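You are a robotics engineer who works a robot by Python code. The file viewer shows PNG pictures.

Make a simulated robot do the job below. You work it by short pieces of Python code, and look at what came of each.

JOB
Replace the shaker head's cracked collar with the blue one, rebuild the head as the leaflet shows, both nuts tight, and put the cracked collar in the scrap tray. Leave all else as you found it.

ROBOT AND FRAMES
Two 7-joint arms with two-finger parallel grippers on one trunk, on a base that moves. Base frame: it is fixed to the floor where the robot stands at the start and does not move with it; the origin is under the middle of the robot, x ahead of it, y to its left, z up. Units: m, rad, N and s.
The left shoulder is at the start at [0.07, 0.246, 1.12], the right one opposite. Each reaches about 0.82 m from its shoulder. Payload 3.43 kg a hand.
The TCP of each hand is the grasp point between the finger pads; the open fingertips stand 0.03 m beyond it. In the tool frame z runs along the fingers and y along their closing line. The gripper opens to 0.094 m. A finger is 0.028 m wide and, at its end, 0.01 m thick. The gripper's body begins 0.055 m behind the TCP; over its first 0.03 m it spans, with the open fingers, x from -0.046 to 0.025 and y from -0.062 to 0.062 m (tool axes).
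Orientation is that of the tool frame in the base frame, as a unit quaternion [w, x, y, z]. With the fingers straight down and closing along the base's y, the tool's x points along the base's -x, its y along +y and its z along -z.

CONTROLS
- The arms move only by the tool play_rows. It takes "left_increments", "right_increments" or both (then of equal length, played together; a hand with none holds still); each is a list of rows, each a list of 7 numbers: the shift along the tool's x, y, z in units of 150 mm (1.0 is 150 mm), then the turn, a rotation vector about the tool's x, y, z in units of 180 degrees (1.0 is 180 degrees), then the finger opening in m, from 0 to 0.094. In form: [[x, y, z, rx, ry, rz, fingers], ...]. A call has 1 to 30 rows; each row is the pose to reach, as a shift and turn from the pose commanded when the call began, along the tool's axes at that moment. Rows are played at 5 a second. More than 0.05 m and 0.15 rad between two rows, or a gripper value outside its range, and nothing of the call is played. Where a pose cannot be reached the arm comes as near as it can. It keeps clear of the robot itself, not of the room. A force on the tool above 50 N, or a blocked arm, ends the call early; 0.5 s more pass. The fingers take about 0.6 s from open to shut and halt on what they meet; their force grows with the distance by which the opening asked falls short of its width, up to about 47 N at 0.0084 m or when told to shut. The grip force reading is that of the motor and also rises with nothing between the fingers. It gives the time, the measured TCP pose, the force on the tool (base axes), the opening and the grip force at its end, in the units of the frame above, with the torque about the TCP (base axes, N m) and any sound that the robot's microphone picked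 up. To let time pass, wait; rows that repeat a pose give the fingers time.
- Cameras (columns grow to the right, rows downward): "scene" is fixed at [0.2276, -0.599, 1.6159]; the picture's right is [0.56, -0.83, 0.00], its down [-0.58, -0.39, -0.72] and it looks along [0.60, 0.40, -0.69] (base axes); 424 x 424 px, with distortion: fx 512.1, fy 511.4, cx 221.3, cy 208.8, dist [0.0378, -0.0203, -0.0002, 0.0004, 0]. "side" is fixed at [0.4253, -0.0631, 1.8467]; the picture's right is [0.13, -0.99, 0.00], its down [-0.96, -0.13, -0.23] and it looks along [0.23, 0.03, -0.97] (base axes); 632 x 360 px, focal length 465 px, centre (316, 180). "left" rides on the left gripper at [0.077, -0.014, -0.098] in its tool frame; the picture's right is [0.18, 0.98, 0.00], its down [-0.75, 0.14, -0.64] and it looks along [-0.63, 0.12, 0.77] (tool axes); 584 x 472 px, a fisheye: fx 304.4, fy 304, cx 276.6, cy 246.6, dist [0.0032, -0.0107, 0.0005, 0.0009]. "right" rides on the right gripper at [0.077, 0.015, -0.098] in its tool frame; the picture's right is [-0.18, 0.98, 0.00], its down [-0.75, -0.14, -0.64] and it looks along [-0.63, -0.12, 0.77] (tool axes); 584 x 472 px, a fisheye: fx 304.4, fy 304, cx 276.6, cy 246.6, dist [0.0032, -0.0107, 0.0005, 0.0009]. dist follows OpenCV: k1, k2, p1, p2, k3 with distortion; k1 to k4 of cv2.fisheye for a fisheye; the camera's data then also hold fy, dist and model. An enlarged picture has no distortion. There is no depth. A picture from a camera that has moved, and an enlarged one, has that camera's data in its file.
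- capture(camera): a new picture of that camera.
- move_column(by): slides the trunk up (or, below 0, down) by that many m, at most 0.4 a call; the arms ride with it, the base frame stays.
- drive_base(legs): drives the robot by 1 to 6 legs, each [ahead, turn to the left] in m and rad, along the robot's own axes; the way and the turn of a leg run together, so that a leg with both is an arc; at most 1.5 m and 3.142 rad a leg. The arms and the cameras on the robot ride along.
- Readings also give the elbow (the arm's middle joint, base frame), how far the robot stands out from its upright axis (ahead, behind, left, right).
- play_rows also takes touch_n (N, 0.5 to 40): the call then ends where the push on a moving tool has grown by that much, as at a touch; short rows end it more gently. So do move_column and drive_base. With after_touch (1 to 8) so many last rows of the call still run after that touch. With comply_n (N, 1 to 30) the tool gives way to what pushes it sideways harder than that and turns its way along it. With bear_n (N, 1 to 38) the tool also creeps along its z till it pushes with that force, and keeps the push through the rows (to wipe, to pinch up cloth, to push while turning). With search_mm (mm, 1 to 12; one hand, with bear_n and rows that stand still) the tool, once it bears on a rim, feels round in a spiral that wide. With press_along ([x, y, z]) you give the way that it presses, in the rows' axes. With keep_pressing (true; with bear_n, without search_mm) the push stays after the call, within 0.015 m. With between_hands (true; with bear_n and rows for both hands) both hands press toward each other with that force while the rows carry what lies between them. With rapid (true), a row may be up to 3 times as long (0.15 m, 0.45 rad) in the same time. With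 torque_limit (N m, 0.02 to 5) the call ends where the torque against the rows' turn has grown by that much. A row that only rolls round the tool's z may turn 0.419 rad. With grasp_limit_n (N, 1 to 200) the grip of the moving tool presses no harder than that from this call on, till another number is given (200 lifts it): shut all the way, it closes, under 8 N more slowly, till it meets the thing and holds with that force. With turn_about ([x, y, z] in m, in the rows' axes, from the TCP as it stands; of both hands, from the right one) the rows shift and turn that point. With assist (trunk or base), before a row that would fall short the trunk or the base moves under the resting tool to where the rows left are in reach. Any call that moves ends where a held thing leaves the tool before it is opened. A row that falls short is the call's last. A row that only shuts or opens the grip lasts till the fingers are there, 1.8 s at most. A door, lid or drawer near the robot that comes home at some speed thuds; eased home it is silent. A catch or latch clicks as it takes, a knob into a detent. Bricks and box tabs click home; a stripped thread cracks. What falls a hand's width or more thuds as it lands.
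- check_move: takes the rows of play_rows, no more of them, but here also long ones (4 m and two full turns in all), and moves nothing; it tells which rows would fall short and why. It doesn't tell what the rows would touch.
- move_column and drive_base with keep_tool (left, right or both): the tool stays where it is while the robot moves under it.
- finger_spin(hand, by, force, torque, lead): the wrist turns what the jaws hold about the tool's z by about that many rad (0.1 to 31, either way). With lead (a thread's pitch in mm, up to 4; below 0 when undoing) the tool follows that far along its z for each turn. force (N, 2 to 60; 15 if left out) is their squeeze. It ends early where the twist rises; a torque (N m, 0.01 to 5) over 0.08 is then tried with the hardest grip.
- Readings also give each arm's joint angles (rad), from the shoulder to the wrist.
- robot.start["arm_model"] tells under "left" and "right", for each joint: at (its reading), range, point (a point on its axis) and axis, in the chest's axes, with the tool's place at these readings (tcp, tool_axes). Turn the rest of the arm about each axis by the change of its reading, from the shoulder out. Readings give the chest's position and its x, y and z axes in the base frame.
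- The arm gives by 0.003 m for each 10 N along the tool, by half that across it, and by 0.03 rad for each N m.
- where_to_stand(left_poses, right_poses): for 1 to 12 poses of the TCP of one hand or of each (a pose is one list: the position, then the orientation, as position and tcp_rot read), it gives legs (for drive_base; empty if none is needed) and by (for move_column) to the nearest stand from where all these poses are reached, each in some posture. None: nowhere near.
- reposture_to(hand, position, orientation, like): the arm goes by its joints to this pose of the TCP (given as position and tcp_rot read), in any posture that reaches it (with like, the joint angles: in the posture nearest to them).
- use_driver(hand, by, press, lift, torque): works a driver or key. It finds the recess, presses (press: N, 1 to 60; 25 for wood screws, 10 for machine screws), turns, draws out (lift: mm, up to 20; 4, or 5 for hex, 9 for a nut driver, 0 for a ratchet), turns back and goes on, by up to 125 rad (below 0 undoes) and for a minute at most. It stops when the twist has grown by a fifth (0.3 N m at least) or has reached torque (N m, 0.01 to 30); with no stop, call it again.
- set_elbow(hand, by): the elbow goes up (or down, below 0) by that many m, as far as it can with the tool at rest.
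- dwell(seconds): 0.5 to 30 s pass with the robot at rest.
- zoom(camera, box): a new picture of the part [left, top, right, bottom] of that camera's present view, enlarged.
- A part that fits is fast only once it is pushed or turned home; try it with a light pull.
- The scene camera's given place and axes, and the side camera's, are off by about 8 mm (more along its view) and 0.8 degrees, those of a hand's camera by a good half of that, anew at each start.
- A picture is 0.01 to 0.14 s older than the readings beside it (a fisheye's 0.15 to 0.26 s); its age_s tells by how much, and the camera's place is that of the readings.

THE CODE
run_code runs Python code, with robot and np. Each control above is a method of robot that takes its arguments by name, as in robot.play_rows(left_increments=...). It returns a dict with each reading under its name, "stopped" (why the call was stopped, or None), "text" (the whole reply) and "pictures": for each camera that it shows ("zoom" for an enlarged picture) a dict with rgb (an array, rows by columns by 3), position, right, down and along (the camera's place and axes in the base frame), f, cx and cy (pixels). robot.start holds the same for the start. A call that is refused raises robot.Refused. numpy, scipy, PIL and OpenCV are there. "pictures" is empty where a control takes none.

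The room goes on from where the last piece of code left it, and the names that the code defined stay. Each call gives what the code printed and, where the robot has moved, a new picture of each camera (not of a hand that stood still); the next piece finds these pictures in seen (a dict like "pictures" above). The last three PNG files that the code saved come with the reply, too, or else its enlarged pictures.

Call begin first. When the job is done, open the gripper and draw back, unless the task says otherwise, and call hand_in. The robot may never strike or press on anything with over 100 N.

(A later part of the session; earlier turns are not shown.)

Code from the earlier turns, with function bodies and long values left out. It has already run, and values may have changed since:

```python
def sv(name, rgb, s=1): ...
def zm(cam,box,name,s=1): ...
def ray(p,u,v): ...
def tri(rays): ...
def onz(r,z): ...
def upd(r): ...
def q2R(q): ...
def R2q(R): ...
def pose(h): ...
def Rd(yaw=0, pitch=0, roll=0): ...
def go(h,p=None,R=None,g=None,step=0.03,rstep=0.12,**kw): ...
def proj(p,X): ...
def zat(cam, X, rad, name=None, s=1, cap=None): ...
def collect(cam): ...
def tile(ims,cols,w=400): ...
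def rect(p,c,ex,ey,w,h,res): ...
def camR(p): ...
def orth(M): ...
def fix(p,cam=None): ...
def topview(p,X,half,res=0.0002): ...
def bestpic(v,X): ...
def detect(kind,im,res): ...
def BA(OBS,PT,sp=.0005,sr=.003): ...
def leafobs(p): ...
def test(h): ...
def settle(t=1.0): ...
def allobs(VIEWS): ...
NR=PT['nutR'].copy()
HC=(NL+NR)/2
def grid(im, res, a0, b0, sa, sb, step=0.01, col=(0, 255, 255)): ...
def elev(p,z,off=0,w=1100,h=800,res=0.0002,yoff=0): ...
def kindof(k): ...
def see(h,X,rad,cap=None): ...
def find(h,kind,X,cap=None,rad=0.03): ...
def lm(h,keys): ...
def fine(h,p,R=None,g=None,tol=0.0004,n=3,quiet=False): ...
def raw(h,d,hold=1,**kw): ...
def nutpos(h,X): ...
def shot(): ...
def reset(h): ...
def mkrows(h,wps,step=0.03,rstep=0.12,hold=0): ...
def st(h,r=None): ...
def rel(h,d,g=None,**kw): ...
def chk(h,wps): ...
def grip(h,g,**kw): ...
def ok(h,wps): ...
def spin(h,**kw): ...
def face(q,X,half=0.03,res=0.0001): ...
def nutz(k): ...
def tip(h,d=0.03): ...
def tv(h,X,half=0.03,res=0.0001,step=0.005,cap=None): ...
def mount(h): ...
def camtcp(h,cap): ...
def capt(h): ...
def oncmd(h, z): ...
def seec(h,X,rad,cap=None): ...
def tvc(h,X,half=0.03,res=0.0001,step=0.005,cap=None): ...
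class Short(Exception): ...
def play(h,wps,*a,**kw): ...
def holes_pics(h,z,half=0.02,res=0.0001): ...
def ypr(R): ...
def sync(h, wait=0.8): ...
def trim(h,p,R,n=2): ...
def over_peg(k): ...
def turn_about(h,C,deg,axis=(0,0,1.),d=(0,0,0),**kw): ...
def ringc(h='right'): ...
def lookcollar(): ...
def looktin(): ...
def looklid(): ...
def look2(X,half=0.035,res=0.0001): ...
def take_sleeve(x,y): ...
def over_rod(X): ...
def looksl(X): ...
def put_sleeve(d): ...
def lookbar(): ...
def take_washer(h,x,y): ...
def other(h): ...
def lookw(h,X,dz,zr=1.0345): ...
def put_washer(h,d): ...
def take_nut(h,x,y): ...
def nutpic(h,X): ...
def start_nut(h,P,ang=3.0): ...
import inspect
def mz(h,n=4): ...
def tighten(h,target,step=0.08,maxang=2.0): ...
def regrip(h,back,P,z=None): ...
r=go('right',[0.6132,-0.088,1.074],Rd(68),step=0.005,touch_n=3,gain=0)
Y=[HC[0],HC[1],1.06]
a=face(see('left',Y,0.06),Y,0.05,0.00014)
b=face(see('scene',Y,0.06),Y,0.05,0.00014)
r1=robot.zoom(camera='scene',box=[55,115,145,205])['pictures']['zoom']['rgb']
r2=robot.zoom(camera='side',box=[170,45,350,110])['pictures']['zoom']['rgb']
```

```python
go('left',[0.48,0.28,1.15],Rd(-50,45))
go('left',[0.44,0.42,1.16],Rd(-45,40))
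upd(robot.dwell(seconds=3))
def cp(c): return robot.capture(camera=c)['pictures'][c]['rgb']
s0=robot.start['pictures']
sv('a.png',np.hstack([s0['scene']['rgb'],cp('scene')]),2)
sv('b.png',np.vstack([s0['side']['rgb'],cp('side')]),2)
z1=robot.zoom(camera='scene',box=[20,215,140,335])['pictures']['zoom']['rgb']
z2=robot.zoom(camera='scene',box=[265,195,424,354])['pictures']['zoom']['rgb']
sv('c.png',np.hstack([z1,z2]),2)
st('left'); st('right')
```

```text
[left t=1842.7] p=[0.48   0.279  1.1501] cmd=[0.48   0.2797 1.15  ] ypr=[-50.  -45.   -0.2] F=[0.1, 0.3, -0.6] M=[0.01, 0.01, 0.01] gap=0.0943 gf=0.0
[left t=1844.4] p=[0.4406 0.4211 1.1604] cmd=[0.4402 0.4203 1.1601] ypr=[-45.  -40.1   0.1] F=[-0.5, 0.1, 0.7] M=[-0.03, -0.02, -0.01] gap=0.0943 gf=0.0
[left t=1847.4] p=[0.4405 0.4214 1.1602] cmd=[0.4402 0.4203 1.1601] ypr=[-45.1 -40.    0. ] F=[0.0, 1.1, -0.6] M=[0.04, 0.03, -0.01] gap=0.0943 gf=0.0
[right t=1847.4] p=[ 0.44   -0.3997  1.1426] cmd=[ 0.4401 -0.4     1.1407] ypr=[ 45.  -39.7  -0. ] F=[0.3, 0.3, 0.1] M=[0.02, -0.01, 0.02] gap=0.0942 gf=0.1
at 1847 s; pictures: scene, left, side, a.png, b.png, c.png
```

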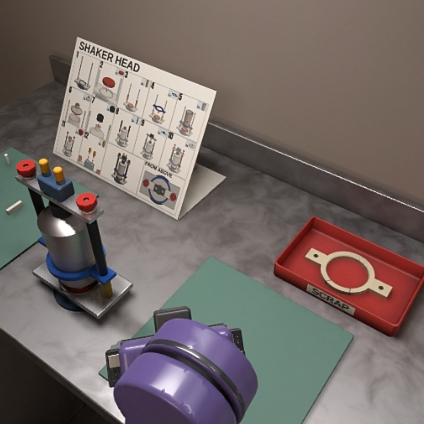

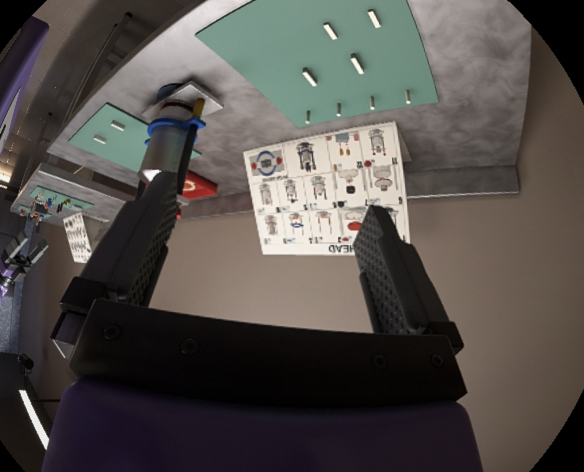

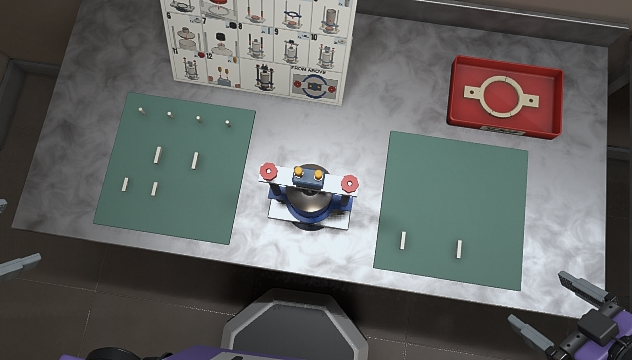

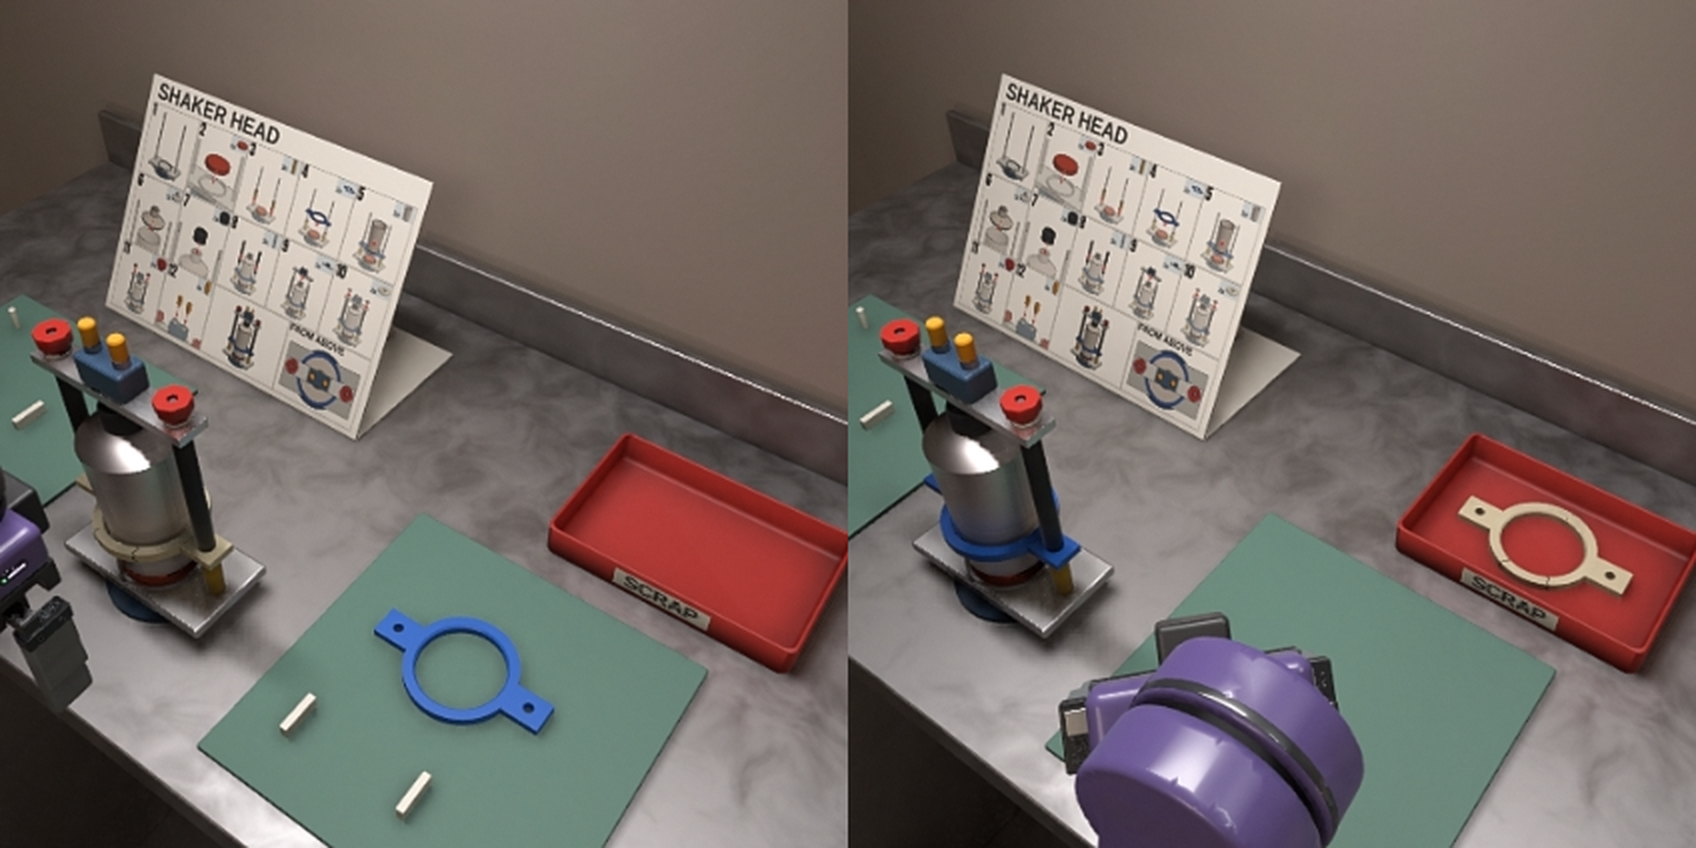

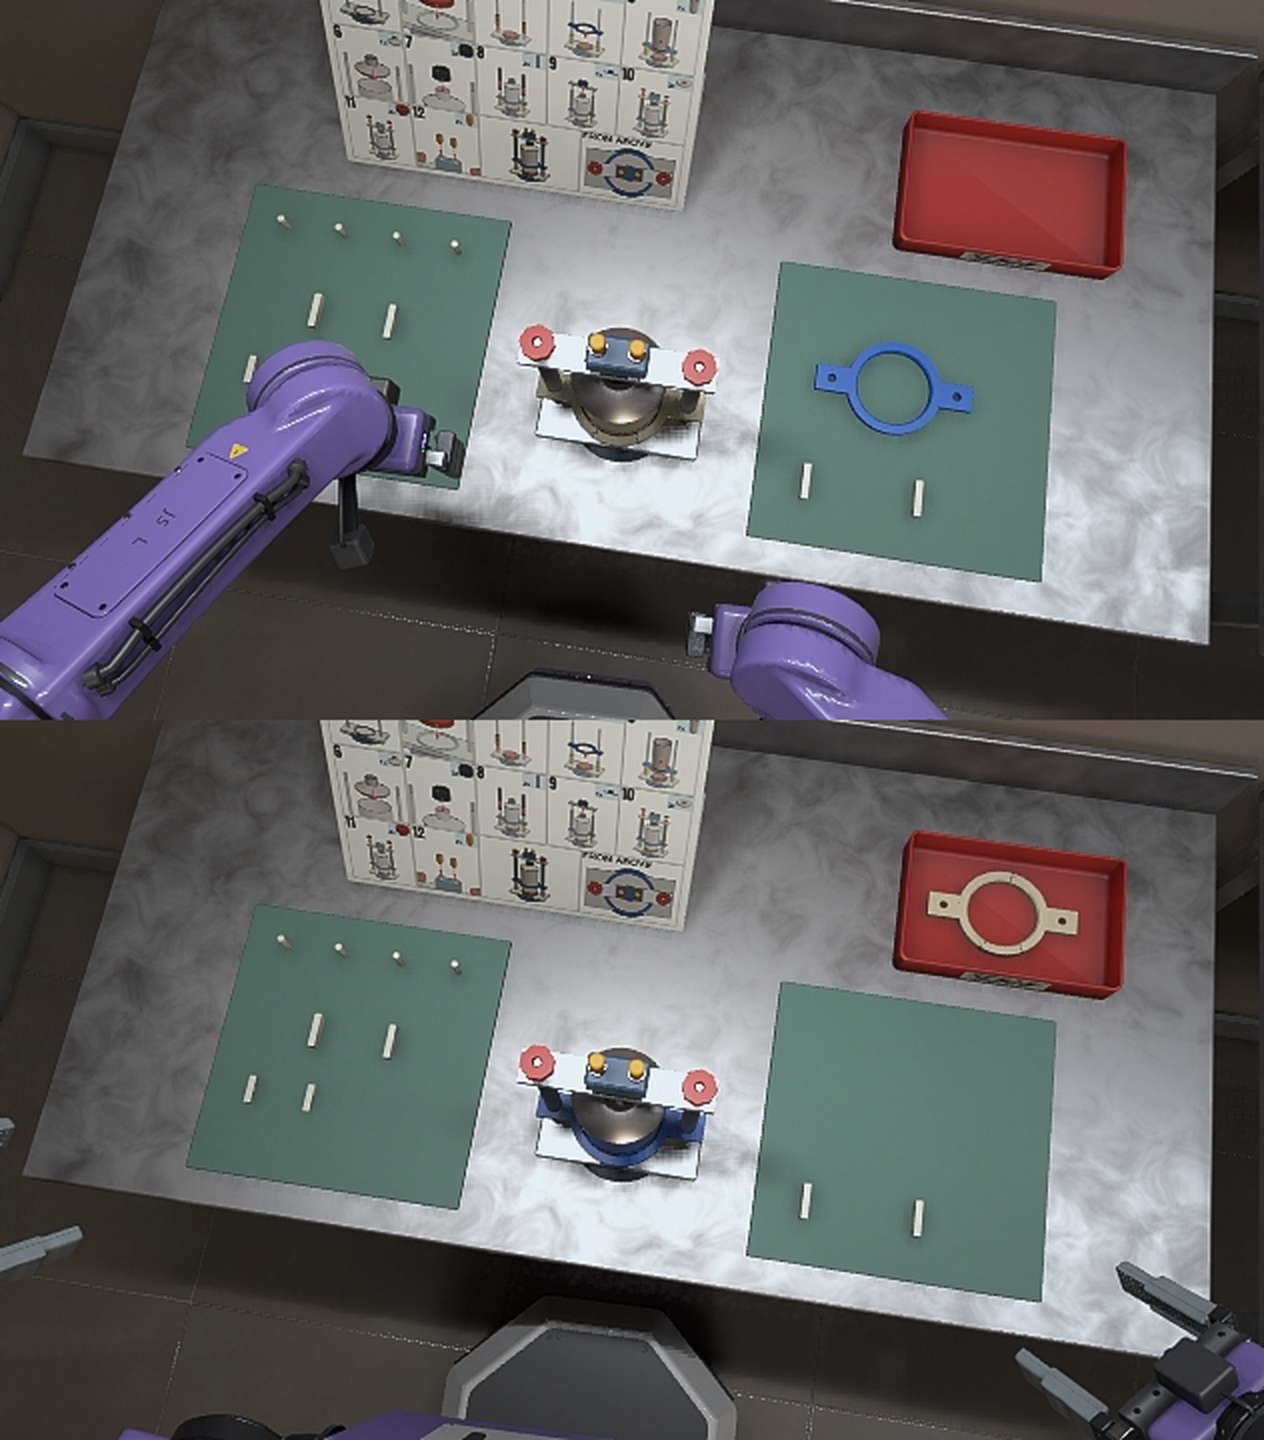

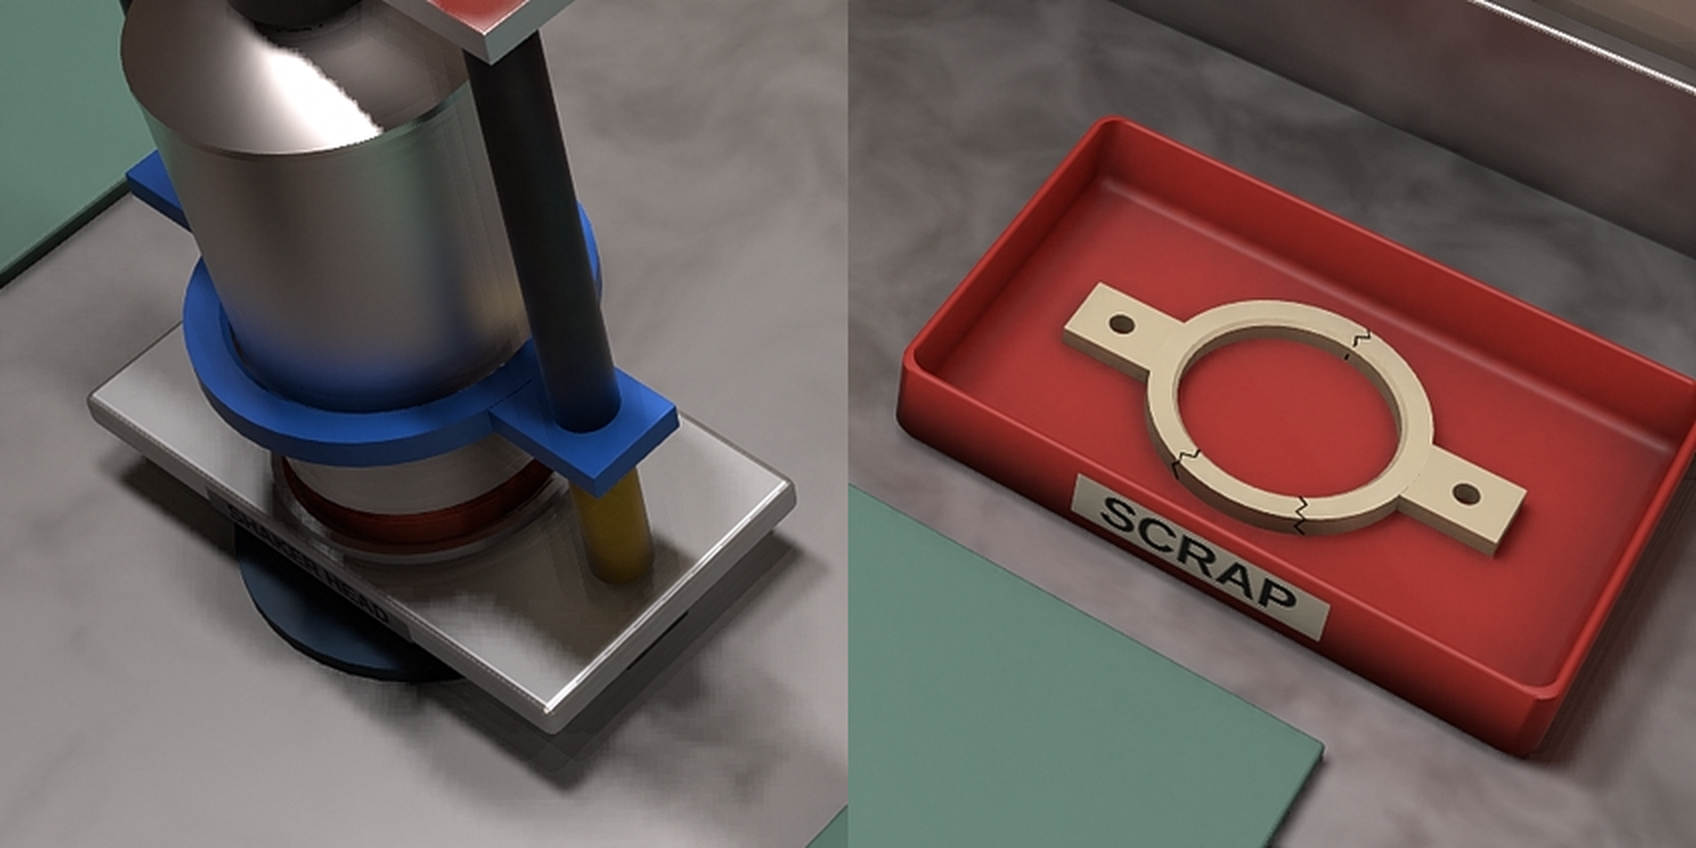

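Request:
hand_in()

```text
Handed in.
```

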